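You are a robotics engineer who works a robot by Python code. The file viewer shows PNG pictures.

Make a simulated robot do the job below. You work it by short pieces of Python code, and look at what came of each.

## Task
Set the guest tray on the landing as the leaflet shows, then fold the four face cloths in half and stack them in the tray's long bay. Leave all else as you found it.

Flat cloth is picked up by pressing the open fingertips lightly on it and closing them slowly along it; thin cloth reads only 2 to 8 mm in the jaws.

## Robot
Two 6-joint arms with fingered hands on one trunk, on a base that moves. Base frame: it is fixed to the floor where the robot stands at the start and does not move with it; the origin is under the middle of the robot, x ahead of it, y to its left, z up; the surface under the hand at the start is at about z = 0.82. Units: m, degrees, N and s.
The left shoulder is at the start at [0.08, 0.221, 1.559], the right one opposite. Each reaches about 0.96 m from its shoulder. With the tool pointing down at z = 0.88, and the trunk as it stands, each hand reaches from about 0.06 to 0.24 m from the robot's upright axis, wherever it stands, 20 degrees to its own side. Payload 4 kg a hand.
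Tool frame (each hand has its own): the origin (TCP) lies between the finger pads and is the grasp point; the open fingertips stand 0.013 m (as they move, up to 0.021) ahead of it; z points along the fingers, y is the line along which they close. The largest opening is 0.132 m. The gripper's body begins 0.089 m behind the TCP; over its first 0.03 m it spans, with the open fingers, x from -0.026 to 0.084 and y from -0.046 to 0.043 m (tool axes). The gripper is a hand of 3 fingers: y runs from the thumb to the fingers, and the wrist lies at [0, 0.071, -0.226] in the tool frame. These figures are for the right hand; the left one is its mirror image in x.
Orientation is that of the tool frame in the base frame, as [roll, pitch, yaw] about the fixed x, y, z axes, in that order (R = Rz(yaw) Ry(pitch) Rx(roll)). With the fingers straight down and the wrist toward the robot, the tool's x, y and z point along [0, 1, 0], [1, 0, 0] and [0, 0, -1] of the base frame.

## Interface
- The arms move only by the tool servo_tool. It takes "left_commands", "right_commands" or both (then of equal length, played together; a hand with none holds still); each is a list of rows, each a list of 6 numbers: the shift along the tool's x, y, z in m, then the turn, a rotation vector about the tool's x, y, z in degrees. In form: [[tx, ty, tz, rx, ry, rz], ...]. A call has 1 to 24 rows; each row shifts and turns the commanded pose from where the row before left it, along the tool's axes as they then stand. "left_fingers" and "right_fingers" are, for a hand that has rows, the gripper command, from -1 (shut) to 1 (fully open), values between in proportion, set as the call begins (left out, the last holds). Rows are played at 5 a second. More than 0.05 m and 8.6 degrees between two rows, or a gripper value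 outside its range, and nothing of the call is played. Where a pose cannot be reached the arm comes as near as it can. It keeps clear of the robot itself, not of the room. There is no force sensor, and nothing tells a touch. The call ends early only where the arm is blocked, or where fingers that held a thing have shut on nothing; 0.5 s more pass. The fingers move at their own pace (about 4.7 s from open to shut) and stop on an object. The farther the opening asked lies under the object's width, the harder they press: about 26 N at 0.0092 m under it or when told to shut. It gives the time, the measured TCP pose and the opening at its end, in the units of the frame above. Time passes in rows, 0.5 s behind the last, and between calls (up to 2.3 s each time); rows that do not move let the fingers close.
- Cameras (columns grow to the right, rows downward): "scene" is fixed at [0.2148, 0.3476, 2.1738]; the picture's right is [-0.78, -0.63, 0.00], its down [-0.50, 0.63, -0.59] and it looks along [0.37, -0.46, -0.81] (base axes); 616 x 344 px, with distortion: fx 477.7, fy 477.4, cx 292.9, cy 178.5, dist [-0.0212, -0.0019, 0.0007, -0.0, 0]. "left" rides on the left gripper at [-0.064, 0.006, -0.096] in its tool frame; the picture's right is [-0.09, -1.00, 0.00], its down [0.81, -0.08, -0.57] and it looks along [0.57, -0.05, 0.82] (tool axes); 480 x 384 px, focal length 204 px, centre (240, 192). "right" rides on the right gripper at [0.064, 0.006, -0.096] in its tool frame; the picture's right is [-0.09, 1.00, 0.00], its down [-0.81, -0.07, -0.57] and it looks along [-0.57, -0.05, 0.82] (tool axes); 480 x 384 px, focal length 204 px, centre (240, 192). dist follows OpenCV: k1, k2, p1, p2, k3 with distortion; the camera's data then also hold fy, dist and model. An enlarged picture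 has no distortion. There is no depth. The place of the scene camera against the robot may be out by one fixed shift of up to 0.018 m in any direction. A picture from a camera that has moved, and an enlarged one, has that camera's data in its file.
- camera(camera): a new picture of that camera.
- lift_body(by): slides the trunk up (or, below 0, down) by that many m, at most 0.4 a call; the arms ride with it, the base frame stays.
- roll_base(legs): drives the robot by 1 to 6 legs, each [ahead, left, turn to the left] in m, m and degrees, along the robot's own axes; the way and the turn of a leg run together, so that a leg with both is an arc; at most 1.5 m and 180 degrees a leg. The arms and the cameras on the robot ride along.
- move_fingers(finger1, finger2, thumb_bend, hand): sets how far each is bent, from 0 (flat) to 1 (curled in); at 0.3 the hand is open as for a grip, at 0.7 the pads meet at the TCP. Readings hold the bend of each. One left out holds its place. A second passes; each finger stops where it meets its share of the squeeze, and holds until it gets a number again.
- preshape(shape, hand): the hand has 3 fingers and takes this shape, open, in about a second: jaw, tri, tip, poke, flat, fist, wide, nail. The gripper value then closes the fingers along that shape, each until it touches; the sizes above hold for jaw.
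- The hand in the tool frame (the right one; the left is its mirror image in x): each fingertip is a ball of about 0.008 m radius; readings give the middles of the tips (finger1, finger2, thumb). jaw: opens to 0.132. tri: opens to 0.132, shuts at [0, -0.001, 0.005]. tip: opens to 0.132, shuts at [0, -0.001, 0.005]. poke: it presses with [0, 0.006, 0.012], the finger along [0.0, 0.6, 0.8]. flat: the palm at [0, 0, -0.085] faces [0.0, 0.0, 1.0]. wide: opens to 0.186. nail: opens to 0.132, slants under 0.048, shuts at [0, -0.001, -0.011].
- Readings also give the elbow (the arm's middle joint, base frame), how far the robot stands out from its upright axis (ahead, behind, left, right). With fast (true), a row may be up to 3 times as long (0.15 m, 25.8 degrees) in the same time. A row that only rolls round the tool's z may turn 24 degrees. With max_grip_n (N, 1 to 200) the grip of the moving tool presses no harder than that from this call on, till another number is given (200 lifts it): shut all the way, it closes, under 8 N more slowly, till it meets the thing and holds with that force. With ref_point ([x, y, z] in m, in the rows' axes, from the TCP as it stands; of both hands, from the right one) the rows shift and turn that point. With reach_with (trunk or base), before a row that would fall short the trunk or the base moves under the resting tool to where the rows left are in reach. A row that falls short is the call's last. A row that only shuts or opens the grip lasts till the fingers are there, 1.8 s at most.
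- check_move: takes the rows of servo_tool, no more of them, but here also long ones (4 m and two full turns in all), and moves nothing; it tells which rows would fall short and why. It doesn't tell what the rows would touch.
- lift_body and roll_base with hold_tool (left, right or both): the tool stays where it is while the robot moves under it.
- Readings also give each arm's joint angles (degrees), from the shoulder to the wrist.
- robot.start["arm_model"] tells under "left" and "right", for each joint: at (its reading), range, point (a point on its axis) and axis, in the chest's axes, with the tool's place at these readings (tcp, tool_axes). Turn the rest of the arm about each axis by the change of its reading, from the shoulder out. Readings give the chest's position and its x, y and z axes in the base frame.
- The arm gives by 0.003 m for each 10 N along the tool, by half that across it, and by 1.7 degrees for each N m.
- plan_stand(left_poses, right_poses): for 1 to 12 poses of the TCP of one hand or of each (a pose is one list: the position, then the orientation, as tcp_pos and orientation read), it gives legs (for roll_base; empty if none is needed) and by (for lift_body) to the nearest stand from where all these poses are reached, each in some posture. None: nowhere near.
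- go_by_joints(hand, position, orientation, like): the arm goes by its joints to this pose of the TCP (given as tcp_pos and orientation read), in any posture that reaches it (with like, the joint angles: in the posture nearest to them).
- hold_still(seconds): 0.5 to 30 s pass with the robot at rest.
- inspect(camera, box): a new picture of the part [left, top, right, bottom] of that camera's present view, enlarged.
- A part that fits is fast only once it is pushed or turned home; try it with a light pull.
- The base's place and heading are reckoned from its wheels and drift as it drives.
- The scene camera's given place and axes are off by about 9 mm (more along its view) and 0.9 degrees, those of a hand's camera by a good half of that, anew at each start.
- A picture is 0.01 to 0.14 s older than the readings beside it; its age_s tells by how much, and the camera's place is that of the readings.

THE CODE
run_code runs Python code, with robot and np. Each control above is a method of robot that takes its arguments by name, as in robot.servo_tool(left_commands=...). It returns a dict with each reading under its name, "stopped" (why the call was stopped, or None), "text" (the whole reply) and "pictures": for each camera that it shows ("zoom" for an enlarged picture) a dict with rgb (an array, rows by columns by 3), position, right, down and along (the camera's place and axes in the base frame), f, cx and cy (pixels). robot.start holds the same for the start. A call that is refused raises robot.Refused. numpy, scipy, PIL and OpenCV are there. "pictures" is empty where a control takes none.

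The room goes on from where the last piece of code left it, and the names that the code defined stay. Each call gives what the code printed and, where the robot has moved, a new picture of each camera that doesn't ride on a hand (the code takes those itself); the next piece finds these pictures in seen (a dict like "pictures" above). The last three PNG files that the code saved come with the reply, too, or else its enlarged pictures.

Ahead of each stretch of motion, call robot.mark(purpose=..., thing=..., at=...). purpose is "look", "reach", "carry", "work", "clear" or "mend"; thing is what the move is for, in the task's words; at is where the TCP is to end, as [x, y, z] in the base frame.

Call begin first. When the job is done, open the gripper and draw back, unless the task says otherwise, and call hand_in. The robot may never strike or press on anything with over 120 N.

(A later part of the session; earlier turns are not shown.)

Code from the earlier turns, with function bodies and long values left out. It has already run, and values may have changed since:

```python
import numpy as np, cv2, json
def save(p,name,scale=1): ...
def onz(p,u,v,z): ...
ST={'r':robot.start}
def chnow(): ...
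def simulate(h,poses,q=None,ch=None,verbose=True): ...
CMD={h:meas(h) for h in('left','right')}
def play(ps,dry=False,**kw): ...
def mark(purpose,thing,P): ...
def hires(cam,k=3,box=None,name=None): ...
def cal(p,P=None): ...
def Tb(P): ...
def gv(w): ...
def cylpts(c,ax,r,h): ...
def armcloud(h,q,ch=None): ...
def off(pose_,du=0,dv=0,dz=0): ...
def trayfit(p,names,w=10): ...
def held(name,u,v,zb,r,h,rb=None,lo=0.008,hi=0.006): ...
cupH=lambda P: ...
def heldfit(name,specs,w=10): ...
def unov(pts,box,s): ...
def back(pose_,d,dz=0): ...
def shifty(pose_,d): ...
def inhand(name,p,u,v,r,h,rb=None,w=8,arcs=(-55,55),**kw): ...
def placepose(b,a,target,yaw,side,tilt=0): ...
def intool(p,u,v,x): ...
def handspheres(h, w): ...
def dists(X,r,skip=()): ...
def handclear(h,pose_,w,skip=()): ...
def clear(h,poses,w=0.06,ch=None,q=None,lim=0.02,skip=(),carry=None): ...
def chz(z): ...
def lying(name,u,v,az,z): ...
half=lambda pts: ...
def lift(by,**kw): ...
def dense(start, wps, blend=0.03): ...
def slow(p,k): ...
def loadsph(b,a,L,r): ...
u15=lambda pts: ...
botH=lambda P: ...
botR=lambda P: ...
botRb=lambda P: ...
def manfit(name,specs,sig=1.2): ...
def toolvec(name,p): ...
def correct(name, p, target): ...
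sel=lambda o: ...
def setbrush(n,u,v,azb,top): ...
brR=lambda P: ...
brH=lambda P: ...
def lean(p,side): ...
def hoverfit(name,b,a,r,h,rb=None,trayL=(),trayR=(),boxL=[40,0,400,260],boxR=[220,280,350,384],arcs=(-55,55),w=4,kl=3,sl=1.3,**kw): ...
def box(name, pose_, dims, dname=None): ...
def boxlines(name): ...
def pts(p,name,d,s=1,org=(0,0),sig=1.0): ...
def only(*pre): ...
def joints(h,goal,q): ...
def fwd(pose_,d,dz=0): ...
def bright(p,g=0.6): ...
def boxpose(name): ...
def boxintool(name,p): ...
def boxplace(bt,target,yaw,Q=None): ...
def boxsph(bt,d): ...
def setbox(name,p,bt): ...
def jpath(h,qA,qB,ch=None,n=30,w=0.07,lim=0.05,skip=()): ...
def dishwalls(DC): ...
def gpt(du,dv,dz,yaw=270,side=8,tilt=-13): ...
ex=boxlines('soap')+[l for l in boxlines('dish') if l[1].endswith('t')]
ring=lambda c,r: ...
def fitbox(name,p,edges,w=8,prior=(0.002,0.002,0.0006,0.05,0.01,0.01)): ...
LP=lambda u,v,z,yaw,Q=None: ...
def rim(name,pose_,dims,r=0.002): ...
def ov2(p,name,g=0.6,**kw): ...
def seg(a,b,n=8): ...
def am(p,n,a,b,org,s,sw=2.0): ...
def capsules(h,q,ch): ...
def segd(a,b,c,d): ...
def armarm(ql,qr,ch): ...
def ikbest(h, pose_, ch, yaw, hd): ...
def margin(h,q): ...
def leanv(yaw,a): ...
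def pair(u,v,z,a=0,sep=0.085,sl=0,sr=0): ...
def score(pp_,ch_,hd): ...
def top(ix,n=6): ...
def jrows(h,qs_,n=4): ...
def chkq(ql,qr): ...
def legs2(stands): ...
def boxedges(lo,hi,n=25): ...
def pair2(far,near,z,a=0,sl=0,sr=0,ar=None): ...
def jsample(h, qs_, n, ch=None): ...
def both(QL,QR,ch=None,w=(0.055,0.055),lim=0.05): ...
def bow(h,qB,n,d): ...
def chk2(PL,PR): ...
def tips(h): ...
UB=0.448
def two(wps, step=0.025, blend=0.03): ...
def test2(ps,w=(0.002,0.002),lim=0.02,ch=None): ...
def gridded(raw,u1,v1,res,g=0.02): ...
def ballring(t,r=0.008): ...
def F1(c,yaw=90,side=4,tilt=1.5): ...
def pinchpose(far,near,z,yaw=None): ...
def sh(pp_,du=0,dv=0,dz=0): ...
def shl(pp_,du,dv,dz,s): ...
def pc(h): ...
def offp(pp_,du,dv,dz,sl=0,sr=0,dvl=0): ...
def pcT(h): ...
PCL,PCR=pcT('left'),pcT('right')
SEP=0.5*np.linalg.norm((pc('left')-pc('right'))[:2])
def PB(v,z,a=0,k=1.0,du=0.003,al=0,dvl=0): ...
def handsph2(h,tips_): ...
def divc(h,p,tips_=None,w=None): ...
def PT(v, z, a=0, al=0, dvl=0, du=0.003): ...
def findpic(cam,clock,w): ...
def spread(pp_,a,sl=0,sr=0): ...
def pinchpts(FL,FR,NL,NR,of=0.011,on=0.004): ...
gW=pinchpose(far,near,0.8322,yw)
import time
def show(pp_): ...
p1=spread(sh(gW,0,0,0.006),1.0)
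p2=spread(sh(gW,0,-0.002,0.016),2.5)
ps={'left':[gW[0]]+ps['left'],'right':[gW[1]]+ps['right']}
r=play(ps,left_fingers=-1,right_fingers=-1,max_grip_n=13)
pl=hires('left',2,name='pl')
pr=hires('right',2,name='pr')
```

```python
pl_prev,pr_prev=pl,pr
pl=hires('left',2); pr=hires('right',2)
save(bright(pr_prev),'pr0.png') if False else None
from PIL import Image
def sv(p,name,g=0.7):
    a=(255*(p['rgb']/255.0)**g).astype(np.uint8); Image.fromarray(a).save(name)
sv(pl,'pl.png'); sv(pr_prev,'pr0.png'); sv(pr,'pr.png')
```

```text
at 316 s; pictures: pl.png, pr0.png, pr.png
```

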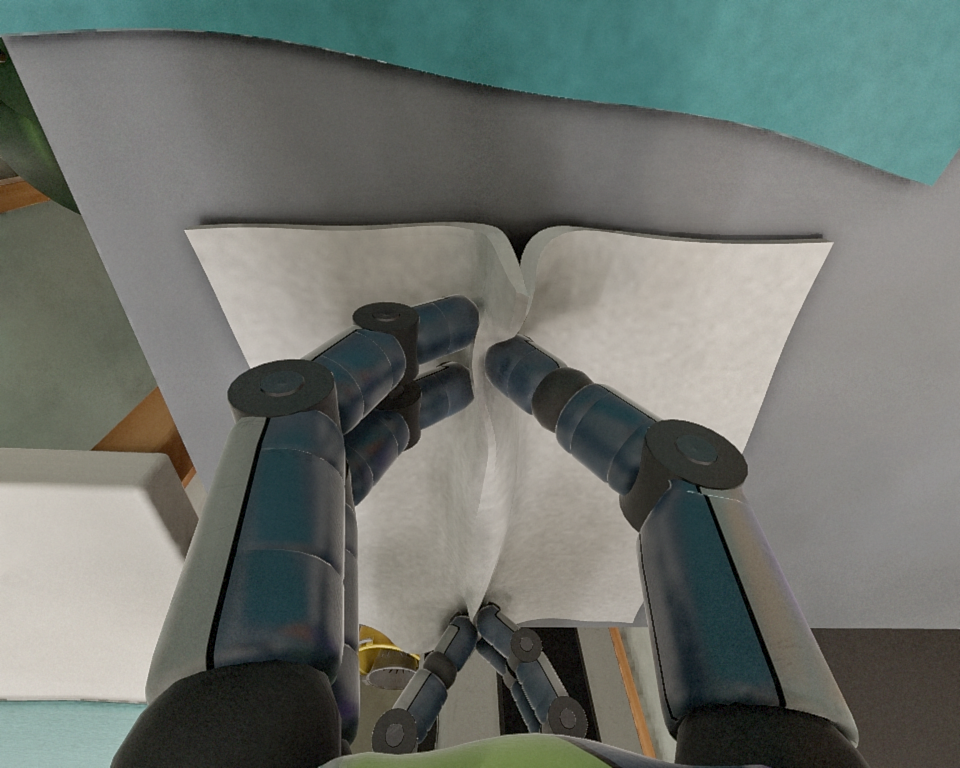

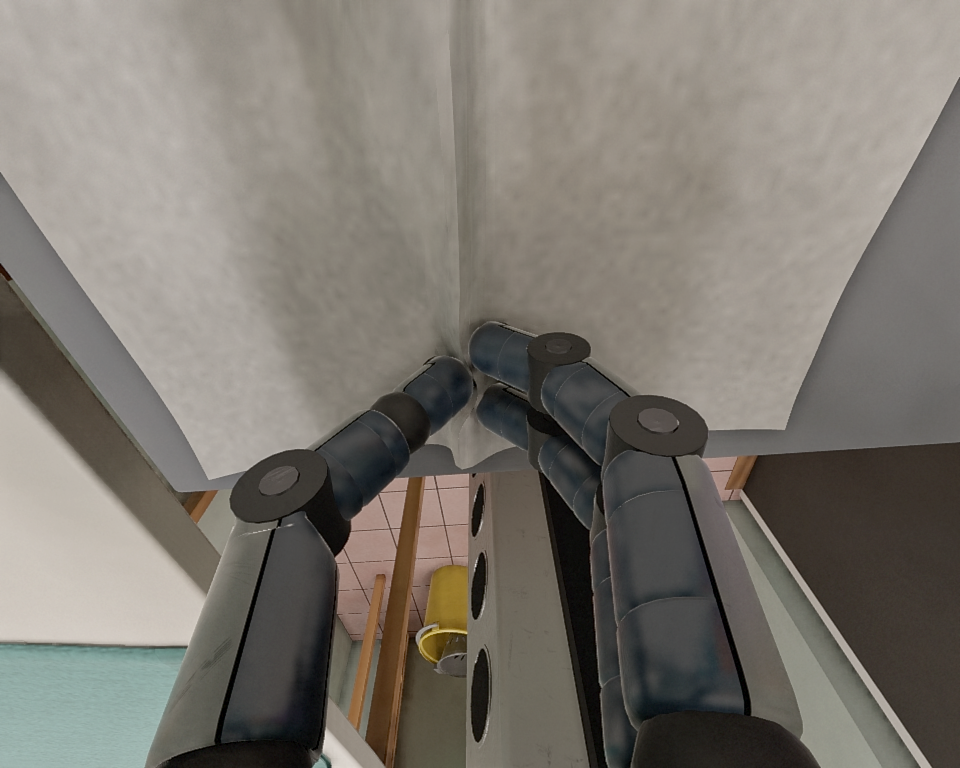

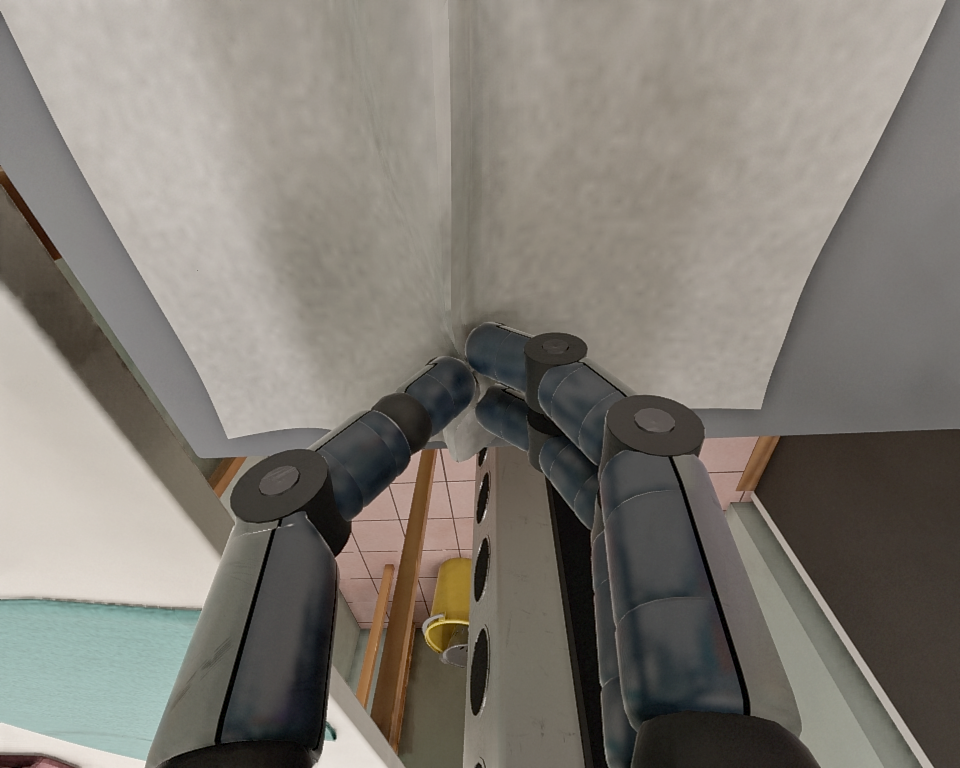

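```python
for nm,p,px in (('FL',pl,(186,230)),('FR',pl,(833,242)),('NL',pr,(228,437)),('NR',pr,(761,408))):
    print(nm, np.round(Tb(onz(p,px[0],px[1],0.8256)),4))
print('pinch', np.round(Tb(pc('left')),4), np.round(Tb(pc('right')),4))
print(pcT('left'),pcT('right'))
g0=(CMD['left'],CMD['right'])
wp=[(spread(sh(gW,0,-0.008,0.045),6),1.0),(spread(sh(gW,0,-0.022,0.085),8),1.0),(spread(sh(gW,0,-0.040,0.122),8),1.0)]
ps=two(wp,step=0.022)
test2(ps)
for a,b in zip(ps['left'],ps['right']): print(np.round(Tb(a[0]),4),np.round(Tb(b[0]),4))
```

```text
FL [0.523  0.2282 0.8256]
FR [0.5364 0.0359 0.8256]
NL [0.2756 0.2429 0.8256]
NR [0.2772 0.0297 0.8256]
pinch [0.4574 0.2445 0.8481] [0.2847 0.1958 0.8476]
[-0.0003   0.00395  0.0044 ] [0.00015  0.       0.005425]
left ik err 0.0000 max dq 3 qend [  21.  -12.  121.   49. -104.  102.] qmin [  21.  -13.  107.   43. -104.   88.] qmax [ 26. -12. 121.  49. -97. 102.] elbow zmin 1.10 vmin 0.18 wrist vmin 0.203
right ik err 0.0000 max dq 4 qend [-60.  -4. 113.  34. -77. 133.] qmin [-66.  -4.  94.  31. -77. 130.] qmax [-60.   0. 113.  34. -63. 133.] elbow zmin 1.10 vmin -0.22 wrist vmin -0.001
7 rows
arm-arm 0.025 ('fore', 'palm', 6) {}
every row is in reach

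[0.4976 0.1405 0.8616] [0.3197 0.1326 0.8616]
[0.4976 0.1368 0.8784] [0.3197 0.1289 0.8784]
[0.4976 0.1308 0.8976] [0.3197 0.1229 0.8976]
[0.4976 0.1239 0.9166] [0.3197 0.116  0.9166]
[0.4976 0.1158 0.9351] [0.3197 0.1079 0.9351]
[0.4976 0.1083 0.9505] [0.3197 0.1004 0.9505]
[0.4976 0.1044 0.9587] [0.3197 0.0965 0.9587]
at 316 s; pictures: scene
```

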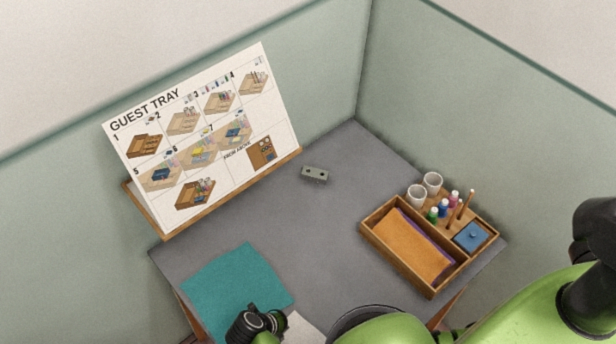

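```python
mark('work','white face cloth (fold in half)',ps['left'][-1][0])
r=play(ps,left_fingers=-1,right_fingers=-1,max_grip_n=13)
pl=hires('left',2); pr=hires('right',2)
sv(pl,'pl.png'); sv(pr,'pr.png')
print(pc('left'),pc('right'),pcT('left'),pcT('right'))
```

```text
left T [0.4983 0.1042 0.9578] err mm [ 0.7 -0.1 -0.9] deg 0.35 w 0.0012 q [  22.  -12.  121.   50. -105.  102.]
right T [0.3195 0.0958 0.9586] err mm [-0.1 -0.7 -0.1] deg 0.21 w 0.0 q [-61.  -4. 114.  34. -77. 134.]
stopped None clock 317.5 chest z 1.4739
[0.49847448 0.10786368 0.95310899] [0.31967454 0.0964552  0.95321404] [-0.00015   0.004225  0.004175] [0.00015  0.       0.005425]
at 320 s; pictures: scene, pl.png, pr.png
```

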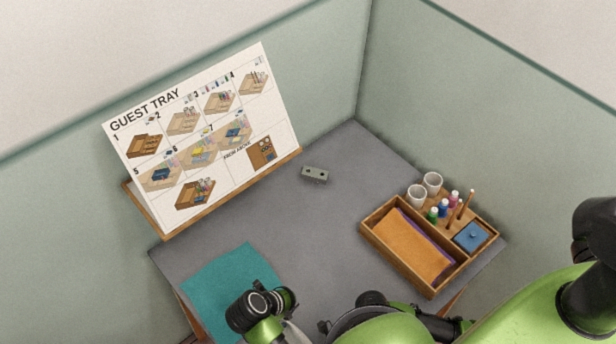

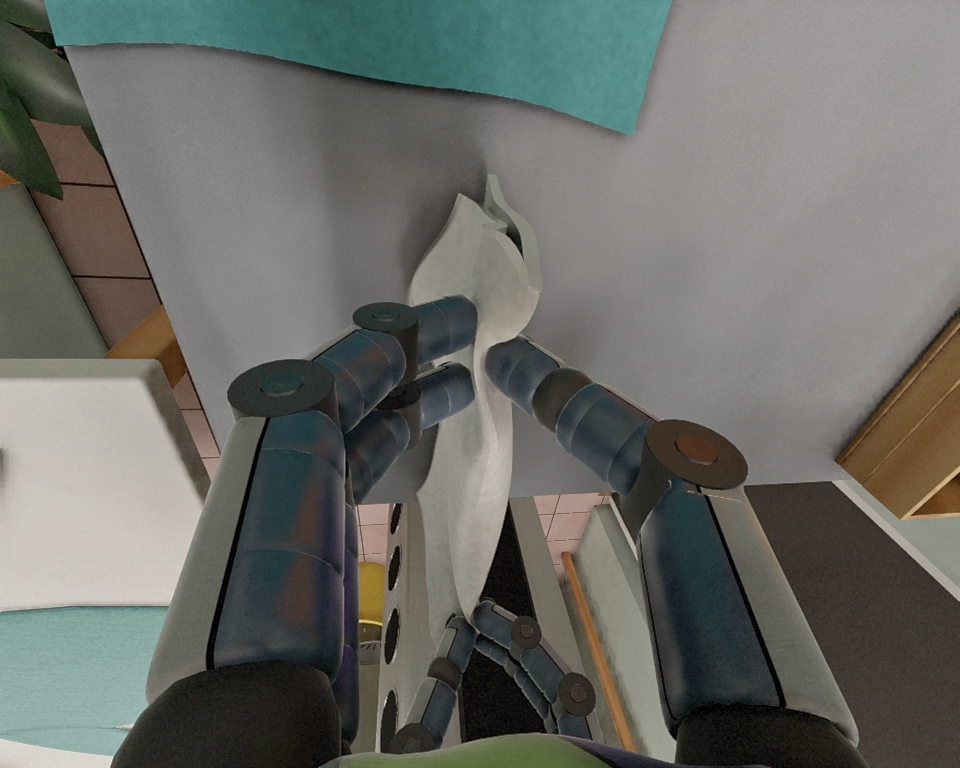

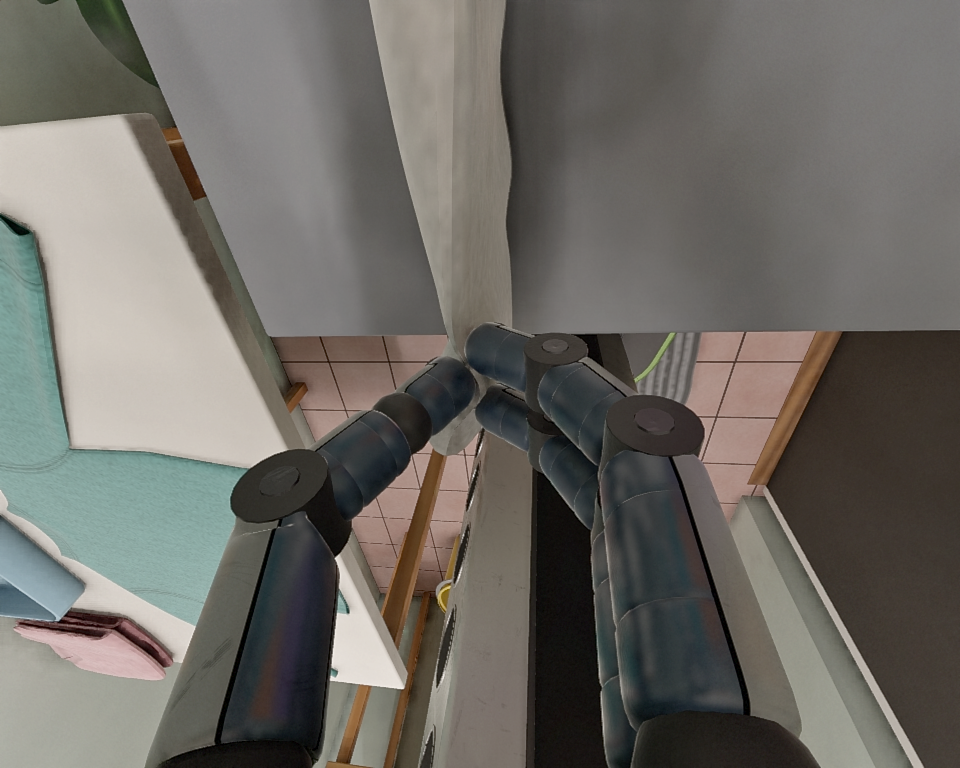

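```python
PCL,PCR=pcT('left'),pcT('right')
SEP=0.5*np.linalg.norm(pc('left')-pc('right'))
print(PCL,PCR,SEP)
z=robot.inspect(camera='scene',box=[350,170,510,310])['pictures']['zoom']
sv(z,'z.png',0.8)
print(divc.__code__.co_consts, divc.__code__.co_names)
show(PB(-0.393,0.8755,2)); show(PT(-0.3925,0.8765,3,al=2,dvl=-0.0015))
for v in (-0.3925,-0.396,-0.399,-0.402):
    for a in (3,6,9):
        pp=PT(v,0.8765,a,al=2,dvl=-0.0015)
        print(v,a,round(divc('left',pp[0],w=0.021),4),round(divc('right',pp[1],w=0.021),4), round(divc('left',pp[0],w=0.002),4),round(divc('right',pp[1],w=0.002),4))
```

```text
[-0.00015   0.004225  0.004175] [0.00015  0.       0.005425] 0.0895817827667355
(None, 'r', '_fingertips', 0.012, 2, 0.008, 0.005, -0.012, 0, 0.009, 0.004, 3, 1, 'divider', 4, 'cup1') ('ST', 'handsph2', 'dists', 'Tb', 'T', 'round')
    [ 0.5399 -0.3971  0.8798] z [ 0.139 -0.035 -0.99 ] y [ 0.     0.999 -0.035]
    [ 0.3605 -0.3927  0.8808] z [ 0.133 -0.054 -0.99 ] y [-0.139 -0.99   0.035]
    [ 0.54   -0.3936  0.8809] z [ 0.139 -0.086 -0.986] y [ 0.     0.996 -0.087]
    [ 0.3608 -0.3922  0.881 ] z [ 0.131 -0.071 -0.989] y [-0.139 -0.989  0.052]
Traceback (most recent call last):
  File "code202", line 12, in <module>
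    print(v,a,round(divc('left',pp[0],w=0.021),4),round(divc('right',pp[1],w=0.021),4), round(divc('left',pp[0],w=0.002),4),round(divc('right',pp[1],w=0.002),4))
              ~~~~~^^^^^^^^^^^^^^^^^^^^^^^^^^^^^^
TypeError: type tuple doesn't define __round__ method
at 320 s; pictures: z.png
```

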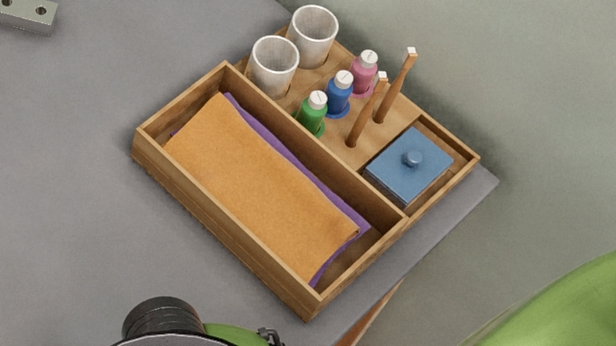

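```python
for v in (-0.3925,-0.396,-0.399,-0.402):
    for a in (3,6,9):
        pp=PT(v,0.8765,a,al=2,dvl=-0.0015)
        print(v,a,divc('left',pp[0],w=0.021),divc('right',pp[1],w=0.021), divc('left',pp[0],w=0.002),divc('right',pp[1],w=0.002))
zc=cal(z)
for nm,px in (('o FL',(165,148)),('o fold far',(222,93)),('o fold near',(357,228)),('o NL',(310,283)),('p fold far',(228,93)),('p fold near',(369,227))):
    for zz in (0.845,0.855):
        try: print(nm,zz,np.round(Tb(onz(zc,px[0],px[1],zz)),4))
        except Exception as e: print(e)
```

```text
-0.3925 3 (0.0059, 0.0213) (0.0081, 0.1567) (0.0127, 0.0265) (0.0149, 0.1581)
-0.3925 6 (0.0075, 0.0237) (0.0097, 0.1569) (0.0139, 0.0292) (0.0162, 0.1584)
-0.3925 9 (0.0093, 0.0261) (0.0115, 0.157) (0.0153, 0.0317) (0.0175, 0.1586)
-0.396 3 (0.0026, 0.0179) (0.0048, 0.1555) (0.0092, 0.0232) (0.0114, 0.1569)
-0.396 6 (0.0043, 0.0203) (0.0065, 0.1556) (0.0105, 0.0259) (0.0127, 0.1571)
-0.396 9 (0.0061, 0.0227) (0.0083, 0.1558) (0.0118, 0.0283) (0.0141, 0.1574)
-0.399 3 (-0.0002, 0.0151) (0.0021, 0.1545) (0.0063, 0.0203) (0.0085, 0.1558)
-0.399 6 (0.0016, 0.0175) (0.0039, 0.1546) (0.0076, 0.023) (0.0098, 0.1561)
-0.399 9 (0.0034, 0.0198) (0.0057, 0.1547) (0.0089, 0.0254) (0.0112, 0.1563)
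-0.402 3 (-0.0028, 0.0122) (-0.0005, 0.1535) (0.0033, 0.0175) (0.0056, 0.1549)
-0.402 6 (-0.001, 0.0146) (0.0013, 0.1536) (0.0046, 0.0201) (0.0069, 0.1551)
-0.402 9 (0.0007, 0.0169) (0.0029, 0.1537) (0.0061, 0.0225) (0.0084, 0.1553)
Traceback (most recent call last):
  File "code203", line 6, in <module>
    zc=cal(z)
  File "code27", line 18, in cal
    c=P['cam_'+p['cam']]; o=np.array(p['position'])+R@c[:3]; R=R@fastrot(c[3:])
               ~^^^^^^^
KeyError: 'cam'
at 320 s; pictures: none, as the robot has not moved
```

```python
z['cam']='scene'
try:
    zc=cal(z)
except Exception as e:
    print('cal',e); zc=z
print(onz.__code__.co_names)
for nm,px in (('o FL',(165,148)),('o fold far',(222,93)),('o fold near',(357,228)),('o NL',(310,283)),('p fold far',(228,93)),('p fold near',(369,227))):
    for zz in (0.845,0.855):
        print(nm,zz,np.round(Tb(onz(zc,px[0],px[1],zz)),4))
for nm,px in (('rim FL',(138,128)),('rim F div',(226,62)),('rim N div',(408,217)),('rim NL',(320,296))):
    print(nm,np.round(Tb(onz(zc,px[0],px[1],0.8935)),4))
```

```text
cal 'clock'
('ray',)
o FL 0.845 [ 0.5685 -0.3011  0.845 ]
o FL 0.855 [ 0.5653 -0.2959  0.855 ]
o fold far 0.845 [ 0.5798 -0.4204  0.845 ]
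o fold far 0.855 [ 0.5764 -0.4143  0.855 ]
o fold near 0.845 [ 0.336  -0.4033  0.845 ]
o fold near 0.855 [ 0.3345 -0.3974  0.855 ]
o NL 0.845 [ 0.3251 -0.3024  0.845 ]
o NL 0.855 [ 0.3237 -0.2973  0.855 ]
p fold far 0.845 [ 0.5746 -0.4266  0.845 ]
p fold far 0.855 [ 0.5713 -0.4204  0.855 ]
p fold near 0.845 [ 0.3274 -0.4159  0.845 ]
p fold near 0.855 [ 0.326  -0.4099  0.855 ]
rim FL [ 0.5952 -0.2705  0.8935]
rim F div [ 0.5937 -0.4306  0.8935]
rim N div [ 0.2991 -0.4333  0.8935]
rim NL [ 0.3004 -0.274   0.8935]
at 320 s; pictures: none, as the robot has not moved
```

```python
for n in ('FL','FR','NL','NR','far','near','yw'):
    print(n, globals().get(n))
wp=[(PB(-0.06,0.958,2,0.3,du=-0.012),1.0),
    (PB(-0.215,0.960,6,0.6),1.0),
    (PB(-0.285,0.957,10,0.9),1.15),
    (PB(-0.337,0.921,10,dvl=0.001),1.35),
    (PB(-0.362,0.894,8,dvl=0.003),1.7),
    (PB(-0.380,0.880,7,dvl=0.005),2.2),
    (PB(-0.399,0.8755,6,dvl=0.005),2.2)]
ps=two(wp,step=0.026)
test2(ps)
for a,b in zip(ps['left'],ps['right']): print(np.round(Tb(a[0]),4),np.round(Tb(b[0]),4), divc('left',a,w=0.002),divc('right',b,w=0.002))
```

```text
FL [0.52852945 0.25809616 0.8256    ]
FR [0.53399716 0.00916368 0.8256    ]
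NL [0.27386669 0.25769862 0.8256    ]
NR [0.2784275  0.00651391 0.8256    ]
far [0.49763783 0.14442929]
near [0.31968281 0.13636635]
yw 0.3421890248300865
left ik err 0.0000 max dq 5 qend [-40.  36.  44.  27. -39. 131.] qmin [ -40.  -12.   44.   27. -103.  104.] qmax [ 19.  36. 121.  48. -39. 134.] elbow zmin 1.10 vmin -0.02 wrist vmin -0.304
right ik err 0.0001 max dq 5 qend [  20.   -7.  105.   34. -108.   64.] qmin [ -59.  -14.  105.   32. -108.   64.] qmax [ 20.  -5. 126.  36. -78. 133.] elbow zmin 1.10 vmin -0.25 wrist vmin -0.440
27 rows
arm-arm 0.029 ('fore', 'palm', 0) {('l', 'hand', 'divider'): (0.01, 26), ('r', 'hand', 'divider'): (0.01, 26)}
every row is in reach

[0.4995 0.0931 0.9589] [0.3214 0.086  0.959 ] (0.5062, 0.5212) (0.489, 0.5433)
[0.503  0.0719 0.9594] [0.3248 0.0663 0.9596] (0.4851, 0.4995) (0.471, 0.5253)
[0.5071 0.0469 0.9599] [0.3287 0.0432 0.9603] (0.4603, 0.4741) (0.45, 0.5042)
[0.5111 0.022  0.9605] [0.3326 0.02   0.961 ] (0.4355, 0.4487) (0.429, 0.4832)
[ 0.5152 -0.003   0.961 ] [ 0.3365 -0.0031  0.9617] (0.4108, 0.4234) (0.4083, 0.4624)
[ 0.5193 -0.028   0.9615] [ 0.3404 -0.0263  0.9624] (0.3862, 0.3982) (0.3876, 0.4418)
[ 0.5232 -0.053   0.9621] [ 0.3441 -0.0497  0.9631] (0.3617, 0.373) (0.3664, 0.4212)
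[ 0.5265 -0.0781  0.9625] [ 0.3473 -0.0739  0.9636] (0.3375, 0.3487) (0.3437, 0.3998)
[ 0.529  -0.1032  0.9629] [ 0.3498 -0.0989  0.9639] (0.3135, 0.3248) (0.3198, 0.3775)
[ 0.5314 -0.1284  0.9632] [ 0.3522 -0.1241  0.9642] (0.2896, 0.3008) (0.2958, 0.3551)
[ 0.5338 -0.1536  0.9636] [ 0.3546 -0.1493  0.9645] (0.2658, 0.2765) (0.2721, 0.3327)
[ 0.5363 -0.1788  0.964 ] [ 0.357  -0.1744  0.9649] (0.2424, 0.2521) (0.2486, 0.3108)
[ 0.5385 -0.2037  0.9643] [ 0.3593 -0.1994  0.9651] (0.2194, 0.2281) (0.2256, 0.2896)
[ 0.5397 -0.2275  0.964 ] [ 0.3605 -0.2231  0.9648] (0.1979, 0.2055) (0.2041, 0.2704)
[ 0.54   -0.2498  0.9633] [ 0.3608 -0.2454  0.964 ] (0.178, 0.1844) (0.1841, 0.2537)
[ 0.54   -0.2716  0.9621] [ 0.3607 -0.2671  0.9626] (0.1589, 0.164) (0.165, 0.2382)
[ 0.5399 -0.2909  0.9574] [ 0.3607 -0.2865  0.9579] (0.1404, 0.1447) (0.1463, 0.2241)
[ 0.5399 -0.3073  0.9485] [ 0.3607 -0.3032  0.949 ] (0.1218, 0.1263) (0.1275, 0.2112)
[ 0.5399 -0.3224  0.9378] [ 0.3607 -0.3186  0.9383] (0.1033, 0.1086) (0.1088, 0.1994)
[ 0.5399 -0.3362  0.9271] [ 0.3607 -0.3328  0.9276] (0.0859, 0.0925) (0.0911, 0.1894)
[ 0.5399 -0.3475  0.9162] [ 0.3606 -0.3447  0.9168] (0.0703, 0.0791) (0.075, 0.1814)
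[ 0.5399 -0.3569  0.9054] [ 0.3606 -0.3549  0.906 ] (0.0566, 0.0682) (0.0606, 0.1753)
[ 0.5399 -0.3657  0.8962] [ 0.3606 -0.3646  0.8968] (0.0446, 0.058) (0.0477, 0.1704)
[ 0.5399 -0.3739  0.8888] [ 0.3606 -0.3738  0.8895] (0.0344, 0.0486) (0.0364, 0.1661)
[ 0.5399 -0.3834  0.8837] [ 0.3606 -0.3839  0.8844] (0.0239, 0.0383) (0.0251, 0.1618)
[ 0.5399 -0.3927  0.8812] [ 0.3606 -0.3933  0.882 ] (0.014, 0.0285) (0.0152, 0.1581)
[ 0.5399 -0.3978  0.88  ] [ 0.3606 -0.3983  0.8808] (0.0088, 0.0233) (0.0099, 0.1564)
at 320 s; pictures: scene
```

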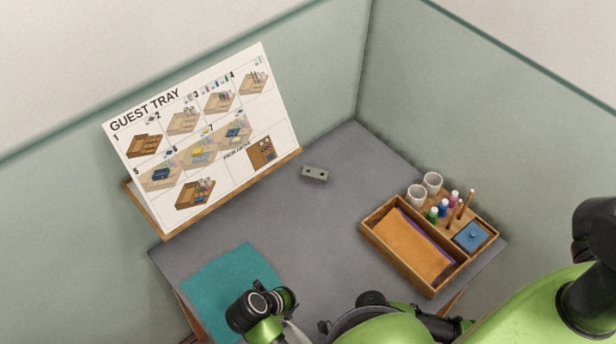

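```python
wp[0]=(wp[0][0],0.75); wp[1]=(wp[1][0],0.8)
ps=two(wp,step=0.026)
test2(ps)
assert len(ps['left'])<=24
mark('carry','white face cloth',ps['left'][-1][0])
r=play(ps,left_fingers=-1,right_fingers=-1,max_grip_n=13)
pl=hires('left',2); pr=hires('right',2)
sv(pl,'pl.png'); sv(pr,'pr.png')
z=robot.inspect(camera='scene',box=[350,170,510,310])['pictures']['zoom']
sv(z,'z.png',0.8)
```

```text
left ik err 0.0000 max dq 7 qend [-40.  36.  44.  27. -39. 131.] qmin [ -40.  -12.   44.   27. -102.  104.] qmax [ 18.  36. 121.  48. -39. 134.] elbow zmin 1.10 vmin -0.02 wrist vmin -0.304
right ik err 0.0001 max dq 6 qend [  20.   -7.  105.   34. -108.   64.] qmin [ -59.  -14.  105.   32. -108.   64.] qmax [ 20.  -5. 126.  36. -78. 132.] elbow zmin 1.10 vmin -0.25 wrist vmin -0.440
24 rows
arm-arm 0.03 ('fore', 'palm', 0) {('l', 'hand', 'divider'): (0.01, 23), ('r', 'hand', 'divider'): (0.01, 23)}
every row is in reach

left T [ 0.5395 -0.3999  0.8809] err mm [-0.4 -2.1  0.9] deg 0.28 w 0.0015 q [-40.  34.  48.  26. -40. 132.]
right T [ 0.3599 -0.3994  0.8805] err mm [-0.7 -1.1 -0.3] deg 0.26 w 0.0 q [  20.   -8.  107.   34. -108.   64.]
stopped None clock 325.9 chest z 1.4739
at 326 s; pictures: scene, pl.png, pr.png, z.png
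```

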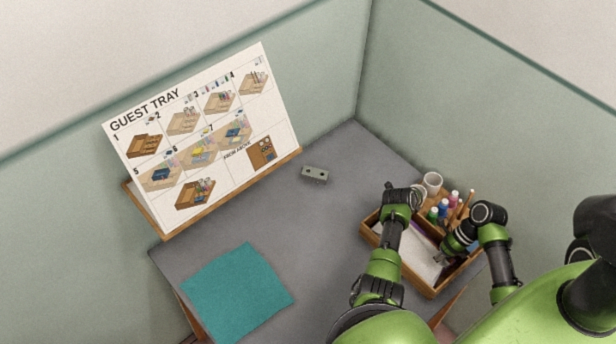

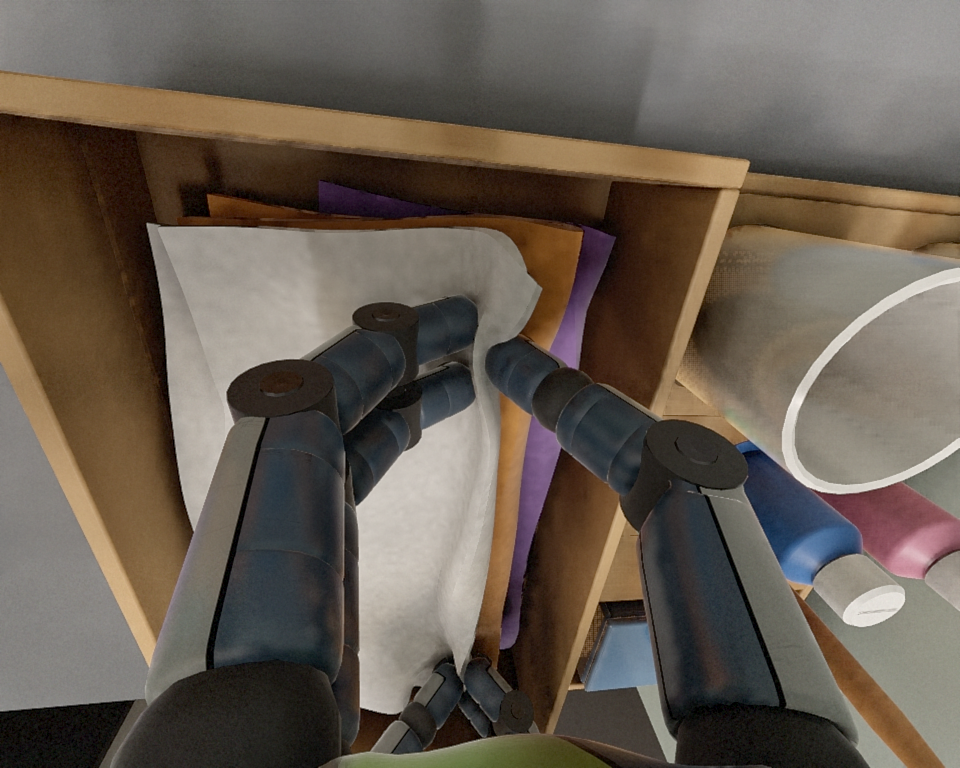

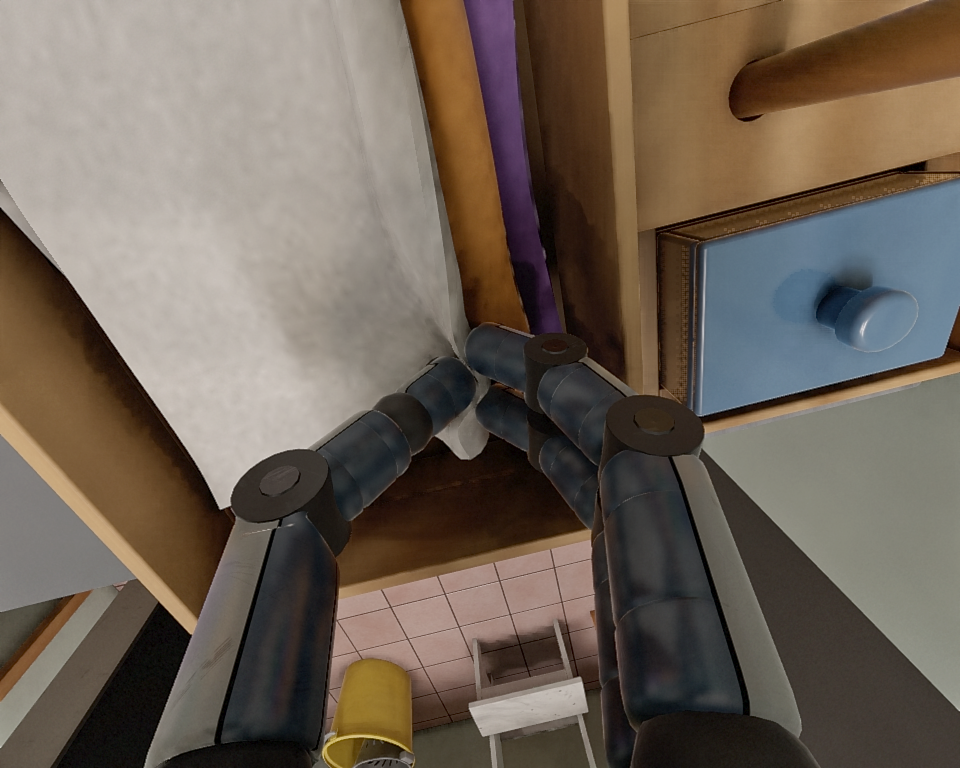

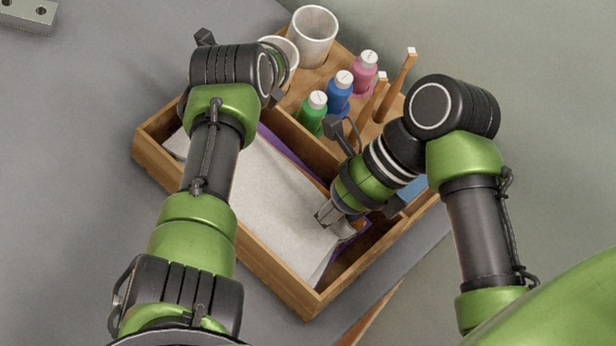

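```python
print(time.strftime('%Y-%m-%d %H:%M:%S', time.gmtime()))
print(ST['clock'], ST['left_grip_width'], ST['right_grip_width'])
show((CMD['left'],CMD['right']))
print(pc('left'),pc('right'))
for nm,p,px in (('FL low',pl,(147,224)),('FL top',pl,(160,226)),('NL',pr,(220,508))):
    print(nm, np.round(Tb(onz(p,px[0],px[1],0.857)),4))
rel=PT(-0.3985,0.8765,7,al=2,dvl=0.003)
show(rel)
print(divc('left',rel[0],w=0.021),divc('right',rel[1],w=0.021))
ex=[PT(-0.404,0.8795,16,dvl=0.002),PT(-0.408,0.889,22),PT(-0.406,0.912,20),PT(-0.385,0.945,15)]
for e in ex: print(divc('left',e[0],w=0.021),divc('right',e[1],w=0.021))
for n in dir():
    pass
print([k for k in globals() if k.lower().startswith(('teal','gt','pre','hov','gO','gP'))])
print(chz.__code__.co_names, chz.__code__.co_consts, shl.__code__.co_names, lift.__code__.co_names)
```

```text
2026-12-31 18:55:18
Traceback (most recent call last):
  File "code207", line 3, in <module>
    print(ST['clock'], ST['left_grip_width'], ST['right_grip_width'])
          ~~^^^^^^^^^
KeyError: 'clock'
at 326 s; pictures: none, as the robot has not moved
```

```python
print(list(ST.keys()))
show((CMD['left'],CMD['right']))
print(pc('left'),pc('right'))
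for nm,p,px in (('FL low',pl,(147,224)),('FL top',pl,(160,226)),('NL',pr,(220,508))):
    print(nm, np.round(Tb(onz(p,px[0],px[1],0.857)),4))
rel=PT(-0.3985,0.8765,7,al=2,dvl=0.003)
show(rel)
print(divc('left',rel[0],w=0.021),divc('right',rel[1],w=0.021))
ex=[PT(-0.404,0.8795,16,dvl=0.002),PT(-0.408,0.889,22),PT(-0.406,0.912,20),PT(-0.385,0.945,15)]
for e in ex: print(divc('left',e[0],w=0.021),divc('right',e[1],w=0.021))
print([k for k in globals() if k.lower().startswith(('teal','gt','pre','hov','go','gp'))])
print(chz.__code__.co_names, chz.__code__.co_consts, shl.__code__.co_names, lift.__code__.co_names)
```

```text
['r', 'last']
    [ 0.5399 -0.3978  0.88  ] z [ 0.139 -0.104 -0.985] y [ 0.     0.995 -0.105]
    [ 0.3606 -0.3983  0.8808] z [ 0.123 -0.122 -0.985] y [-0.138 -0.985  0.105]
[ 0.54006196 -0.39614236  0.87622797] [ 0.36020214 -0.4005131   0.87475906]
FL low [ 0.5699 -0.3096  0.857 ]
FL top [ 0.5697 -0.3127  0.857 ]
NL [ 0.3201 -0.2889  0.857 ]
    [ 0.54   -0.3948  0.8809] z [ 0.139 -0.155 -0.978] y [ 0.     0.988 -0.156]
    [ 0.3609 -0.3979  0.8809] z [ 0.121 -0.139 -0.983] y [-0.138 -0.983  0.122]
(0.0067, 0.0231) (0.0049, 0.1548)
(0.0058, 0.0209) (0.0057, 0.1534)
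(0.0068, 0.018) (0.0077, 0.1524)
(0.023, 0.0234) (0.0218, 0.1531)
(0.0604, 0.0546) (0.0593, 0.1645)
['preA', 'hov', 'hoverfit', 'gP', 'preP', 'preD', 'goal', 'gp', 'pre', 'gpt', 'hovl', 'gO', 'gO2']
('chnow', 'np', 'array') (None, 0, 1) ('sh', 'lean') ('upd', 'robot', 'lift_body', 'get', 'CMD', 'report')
at 326 s; pictures: none, as the robot has not moved
```

```python
rel=PT(-0.3985,0.8765,7,al=2,dvl=0.002)
ps0={'left':[rel[0]]*4,'right':[rel[1]]*4}
ex=[(PT(-0.404,0.8795,16,dvl=0.002),2.2),(PT(-0.408,0.889,22),2.0),(PT(-0.406,0.912,20),1.4),(PT(-0.385,0.945,15),1.0)]
sav=dict(CMD)
CMD['left'],CMD['right']=rel
psx=two(ex,step=0.026)
CMD.update(sav)
test2({'left':ps0['left']+psx['left'],'right':ps0['right']+psx['right']},w=(0.021,0.021))
cl=[(divc('left',a,w=0.021)[0],divc('right',b,w=0.021)[0]) for a,b in zip(psx['left'],psx['right'])]
print(cl)
assert min(min(c) for c in cl)>0.002
mark('clear','white face cloth',psx['left'][-1][0])
r=play(ps0,left_fingers=gv(0.021),right_fingers=gv(0.021))
r=play(psx)
pl=hires('left',2); pr=hires('right',2)
sv(pl,'pl.png'); sv(pr,'pr.png')
z=robot.inspect(camera='scene',box=[350,170,510,310])['pictures']['zoom']
sv(z,'z.png',0.8)
```

```text
left ik err 0.0000 max dq 7 qend [-37.  25.  70.  31. -48. 133.] qmin [-39.  25.  49.  30. -48. 115.] qmax [-37.  32.  70.  48. -33. 133.] elbow zmin 1.15 vmin -0.01 wrist vmin -0.291
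right ik err 0.0001 max dq 4 qend [  12.  -10.  120.   28. -112.   74.] qmin [  11.  -11.  106.   20. -112.   65.] qmax [  19.   -8.  120.   33. -101.   74.] elbow zmin 1.10 vmin -0.22 wrist vmin -0.436
16 rows
arm-arm 0.044 ('fl', 'cam', 11) {('l', 'hand', 'divider'): (0.006, 0), ('r', 'hand', 'divider'): (0.005, 3), ('l', 'hand', 'cup1'): (0.019, 11)}
every row is in reach

[(0.0058, 0.0051), (0.006, 0.0053), (0.006, 0.0055), (0.0059, 0.0057), (0.0059, 0.0058), (0.0058, 0.006), (0.0057, 0.0065), (0.0066, 0.0079), (0.0137, 0.0135), (0.0306, 0.0294), (0.05, 0.0488), (0.0604, 0.0593)]
left T [ 0.5399 -0.3966  0.8816] err mm [-0.  -0.7  0.7] deg 0.14 w 0.021 q [-39.  32.  51.  30. -40. 129.]
right T [ 0.3602 -0.3981  0.8808] err mm [-0.7 -0.2 -0.1] deg 0.12 w 0.0216 q [  19.   -8.  107.   34. -108.   65.]
stopped None clock 328.2 chest z 1.4739
left T [ 0.5406 -0.3842  0.9507] err mm [ 0.7 -0.3  1.4] deg 0.31 w 0.021 q [-37.  25.  72.  31. -48. 133.]
right T [ 0.3603 -0.3845  0.949 ] err mm [-0.6 -0.7 -0.3] deg 0.23 w 0.0216 q [  12.  -10.  121.   28. -112.   74.]
stopped None clock 331.2 chest z 1.4739
at 331 s; pictures: scene, pl.png, pr.png, z.png
```

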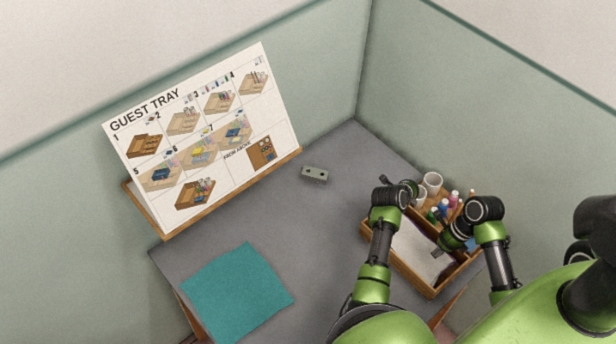

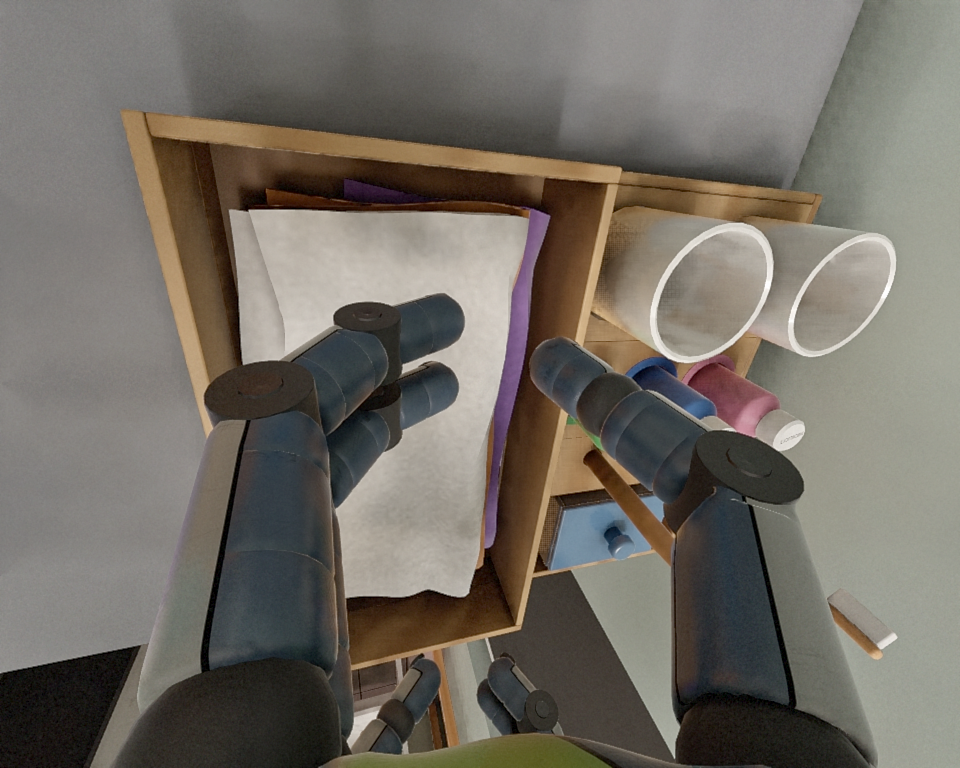

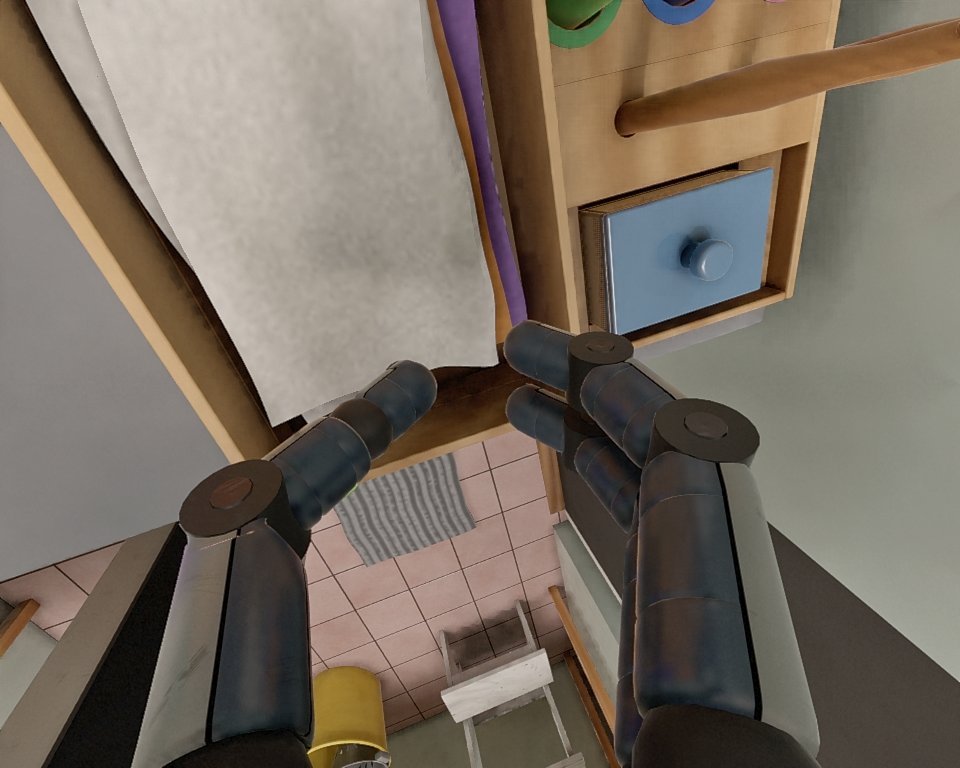

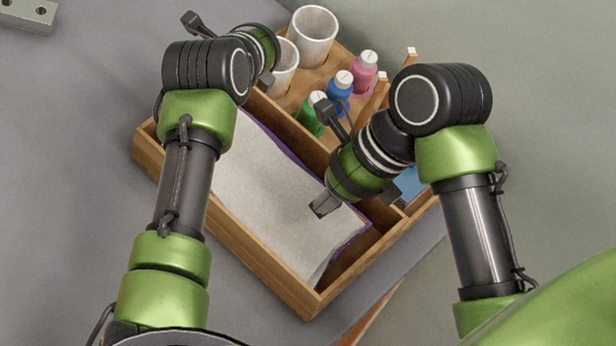

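```python
FL,FR,NL,NR=[np.array(x+(0.8256,)) for x in ((0.814,0.255),(0.804,0.006),(0.5642,0.2666),(0.5545,0.0179))]
far,near,yw=pinchpts(FL,FR,NL,NR); print(far,near,yw)
gT=pinchpose(far,near,0.8322,yw); show(gT)
print(chnow()); 
c0=chnow(); c1=chz(1.414)
print(c1)
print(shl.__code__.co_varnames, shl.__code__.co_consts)
show(shl(gT,-0.11,0,0.05,-9))
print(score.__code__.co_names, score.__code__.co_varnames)
for nm,pp,ch in (('grasp',gT,c1),('pre hi',spread(shl(gT,-0.11,-0.02,0.113,-9),4),c0),('pre lo',spread(shl(gT,-0.11,-0.02,0.053,-9),4),c1),('hover',shl(gT,-0.03,0,0.025,-3),c1)):
    print(nm, score(pp,ch,-18))
```

```text
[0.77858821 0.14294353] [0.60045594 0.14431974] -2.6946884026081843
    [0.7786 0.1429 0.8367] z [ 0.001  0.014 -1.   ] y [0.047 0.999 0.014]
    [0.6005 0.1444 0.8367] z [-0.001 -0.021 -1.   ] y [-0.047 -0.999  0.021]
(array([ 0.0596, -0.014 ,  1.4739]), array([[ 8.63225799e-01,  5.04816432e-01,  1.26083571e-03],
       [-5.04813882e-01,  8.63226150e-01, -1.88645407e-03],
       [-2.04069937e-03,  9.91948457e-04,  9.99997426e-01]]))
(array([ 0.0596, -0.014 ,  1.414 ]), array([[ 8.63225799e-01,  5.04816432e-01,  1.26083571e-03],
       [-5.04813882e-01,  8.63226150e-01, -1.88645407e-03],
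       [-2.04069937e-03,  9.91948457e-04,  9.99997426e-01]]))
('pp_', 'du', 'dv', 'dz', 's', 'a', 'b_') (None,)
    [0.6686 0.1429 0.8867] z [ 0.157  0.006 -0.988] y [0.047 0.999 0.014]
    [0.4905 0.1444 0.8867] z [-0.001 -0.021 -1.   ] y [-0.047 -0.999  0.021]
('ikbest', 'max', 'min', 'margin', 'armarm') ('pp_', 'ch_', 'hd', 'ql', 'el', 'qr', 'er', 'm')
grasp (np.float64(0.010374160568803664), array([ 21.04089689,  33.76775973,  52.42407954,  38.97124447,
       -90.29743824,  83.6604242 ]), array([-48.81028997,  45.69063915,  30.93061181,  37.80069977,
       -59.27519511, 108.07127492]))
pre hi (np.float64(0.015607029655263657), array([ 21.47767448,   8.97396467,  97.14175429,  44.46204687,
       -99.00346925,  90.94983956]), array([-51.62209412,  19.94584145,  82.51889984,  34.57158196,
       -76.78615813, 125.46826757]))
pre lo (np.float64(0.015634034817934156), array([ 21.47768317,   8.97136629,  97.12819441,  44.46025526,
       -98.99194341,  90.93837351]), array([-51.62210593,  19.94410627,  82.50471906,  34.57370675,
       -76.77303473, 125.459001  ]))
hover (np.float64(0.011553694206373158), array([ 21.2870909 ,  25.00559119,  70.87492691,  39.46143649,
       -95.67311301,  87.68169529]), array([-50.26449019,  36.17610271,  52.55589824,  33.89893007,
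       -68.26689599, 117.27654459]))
at 331 s; pictures: none, as the robot has not moved
```

```python
preH=spread(shl(gT,-0.11,-0.01,0.113,-9),4)
wpA=[(PT(-0.29,0.962,10,du=0.006),1.0),(spread(shl(gT,-0.17,-0.22,0.122,-9),3),0.8),(preH,0.9)]
psA=two(wpA,step=0.032,blend=0.06)
test2(psA,w=(0.055,0.055),lim=0.04)
for a,b in list(zip(psA['left'],psA['right']))[::2]: print(np.round(Tb(a[0]),3),np.round(Tb(b[0]),3))
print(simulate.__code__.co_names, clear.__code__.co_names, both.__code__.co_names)
```

```text
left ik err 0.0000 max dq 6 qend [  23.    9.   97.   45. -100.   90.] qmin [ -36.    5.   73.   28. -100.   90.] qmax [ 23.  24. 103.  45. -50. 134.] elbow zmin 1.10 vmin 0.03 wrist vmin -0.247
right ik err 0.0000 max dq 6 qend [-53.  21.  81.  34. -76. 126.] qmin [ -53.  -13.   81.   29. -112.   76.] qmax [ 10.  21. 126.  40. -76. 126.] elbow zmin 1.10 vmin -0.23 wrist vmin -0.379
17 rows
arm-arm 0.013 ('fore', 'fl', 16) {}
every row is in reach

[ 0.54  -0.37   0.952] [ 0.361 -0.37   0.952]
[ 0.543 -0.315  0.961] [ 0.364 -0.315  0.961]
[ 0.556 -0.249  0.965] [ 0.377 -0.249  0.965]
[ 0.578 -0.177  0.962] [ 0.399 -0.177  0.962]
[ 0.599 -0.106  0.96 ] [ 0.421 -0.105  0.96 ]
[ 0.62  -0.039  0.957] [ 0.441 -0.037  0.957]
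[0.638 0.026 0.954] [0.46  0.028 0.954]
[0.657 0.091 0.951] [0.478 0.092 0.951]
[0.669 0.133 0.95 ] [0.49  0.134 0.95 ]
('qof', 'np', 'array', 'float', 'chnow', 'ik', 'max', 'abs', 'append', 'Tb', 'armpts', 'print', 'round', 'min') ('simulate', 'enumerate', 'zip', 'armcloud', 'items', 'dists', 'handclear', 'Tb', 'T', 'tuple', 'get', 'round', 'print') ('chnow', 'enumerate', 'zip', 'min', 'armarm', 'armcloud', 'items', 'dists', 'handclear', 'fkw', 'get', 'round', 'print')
at 331 s; pictures: scene
```

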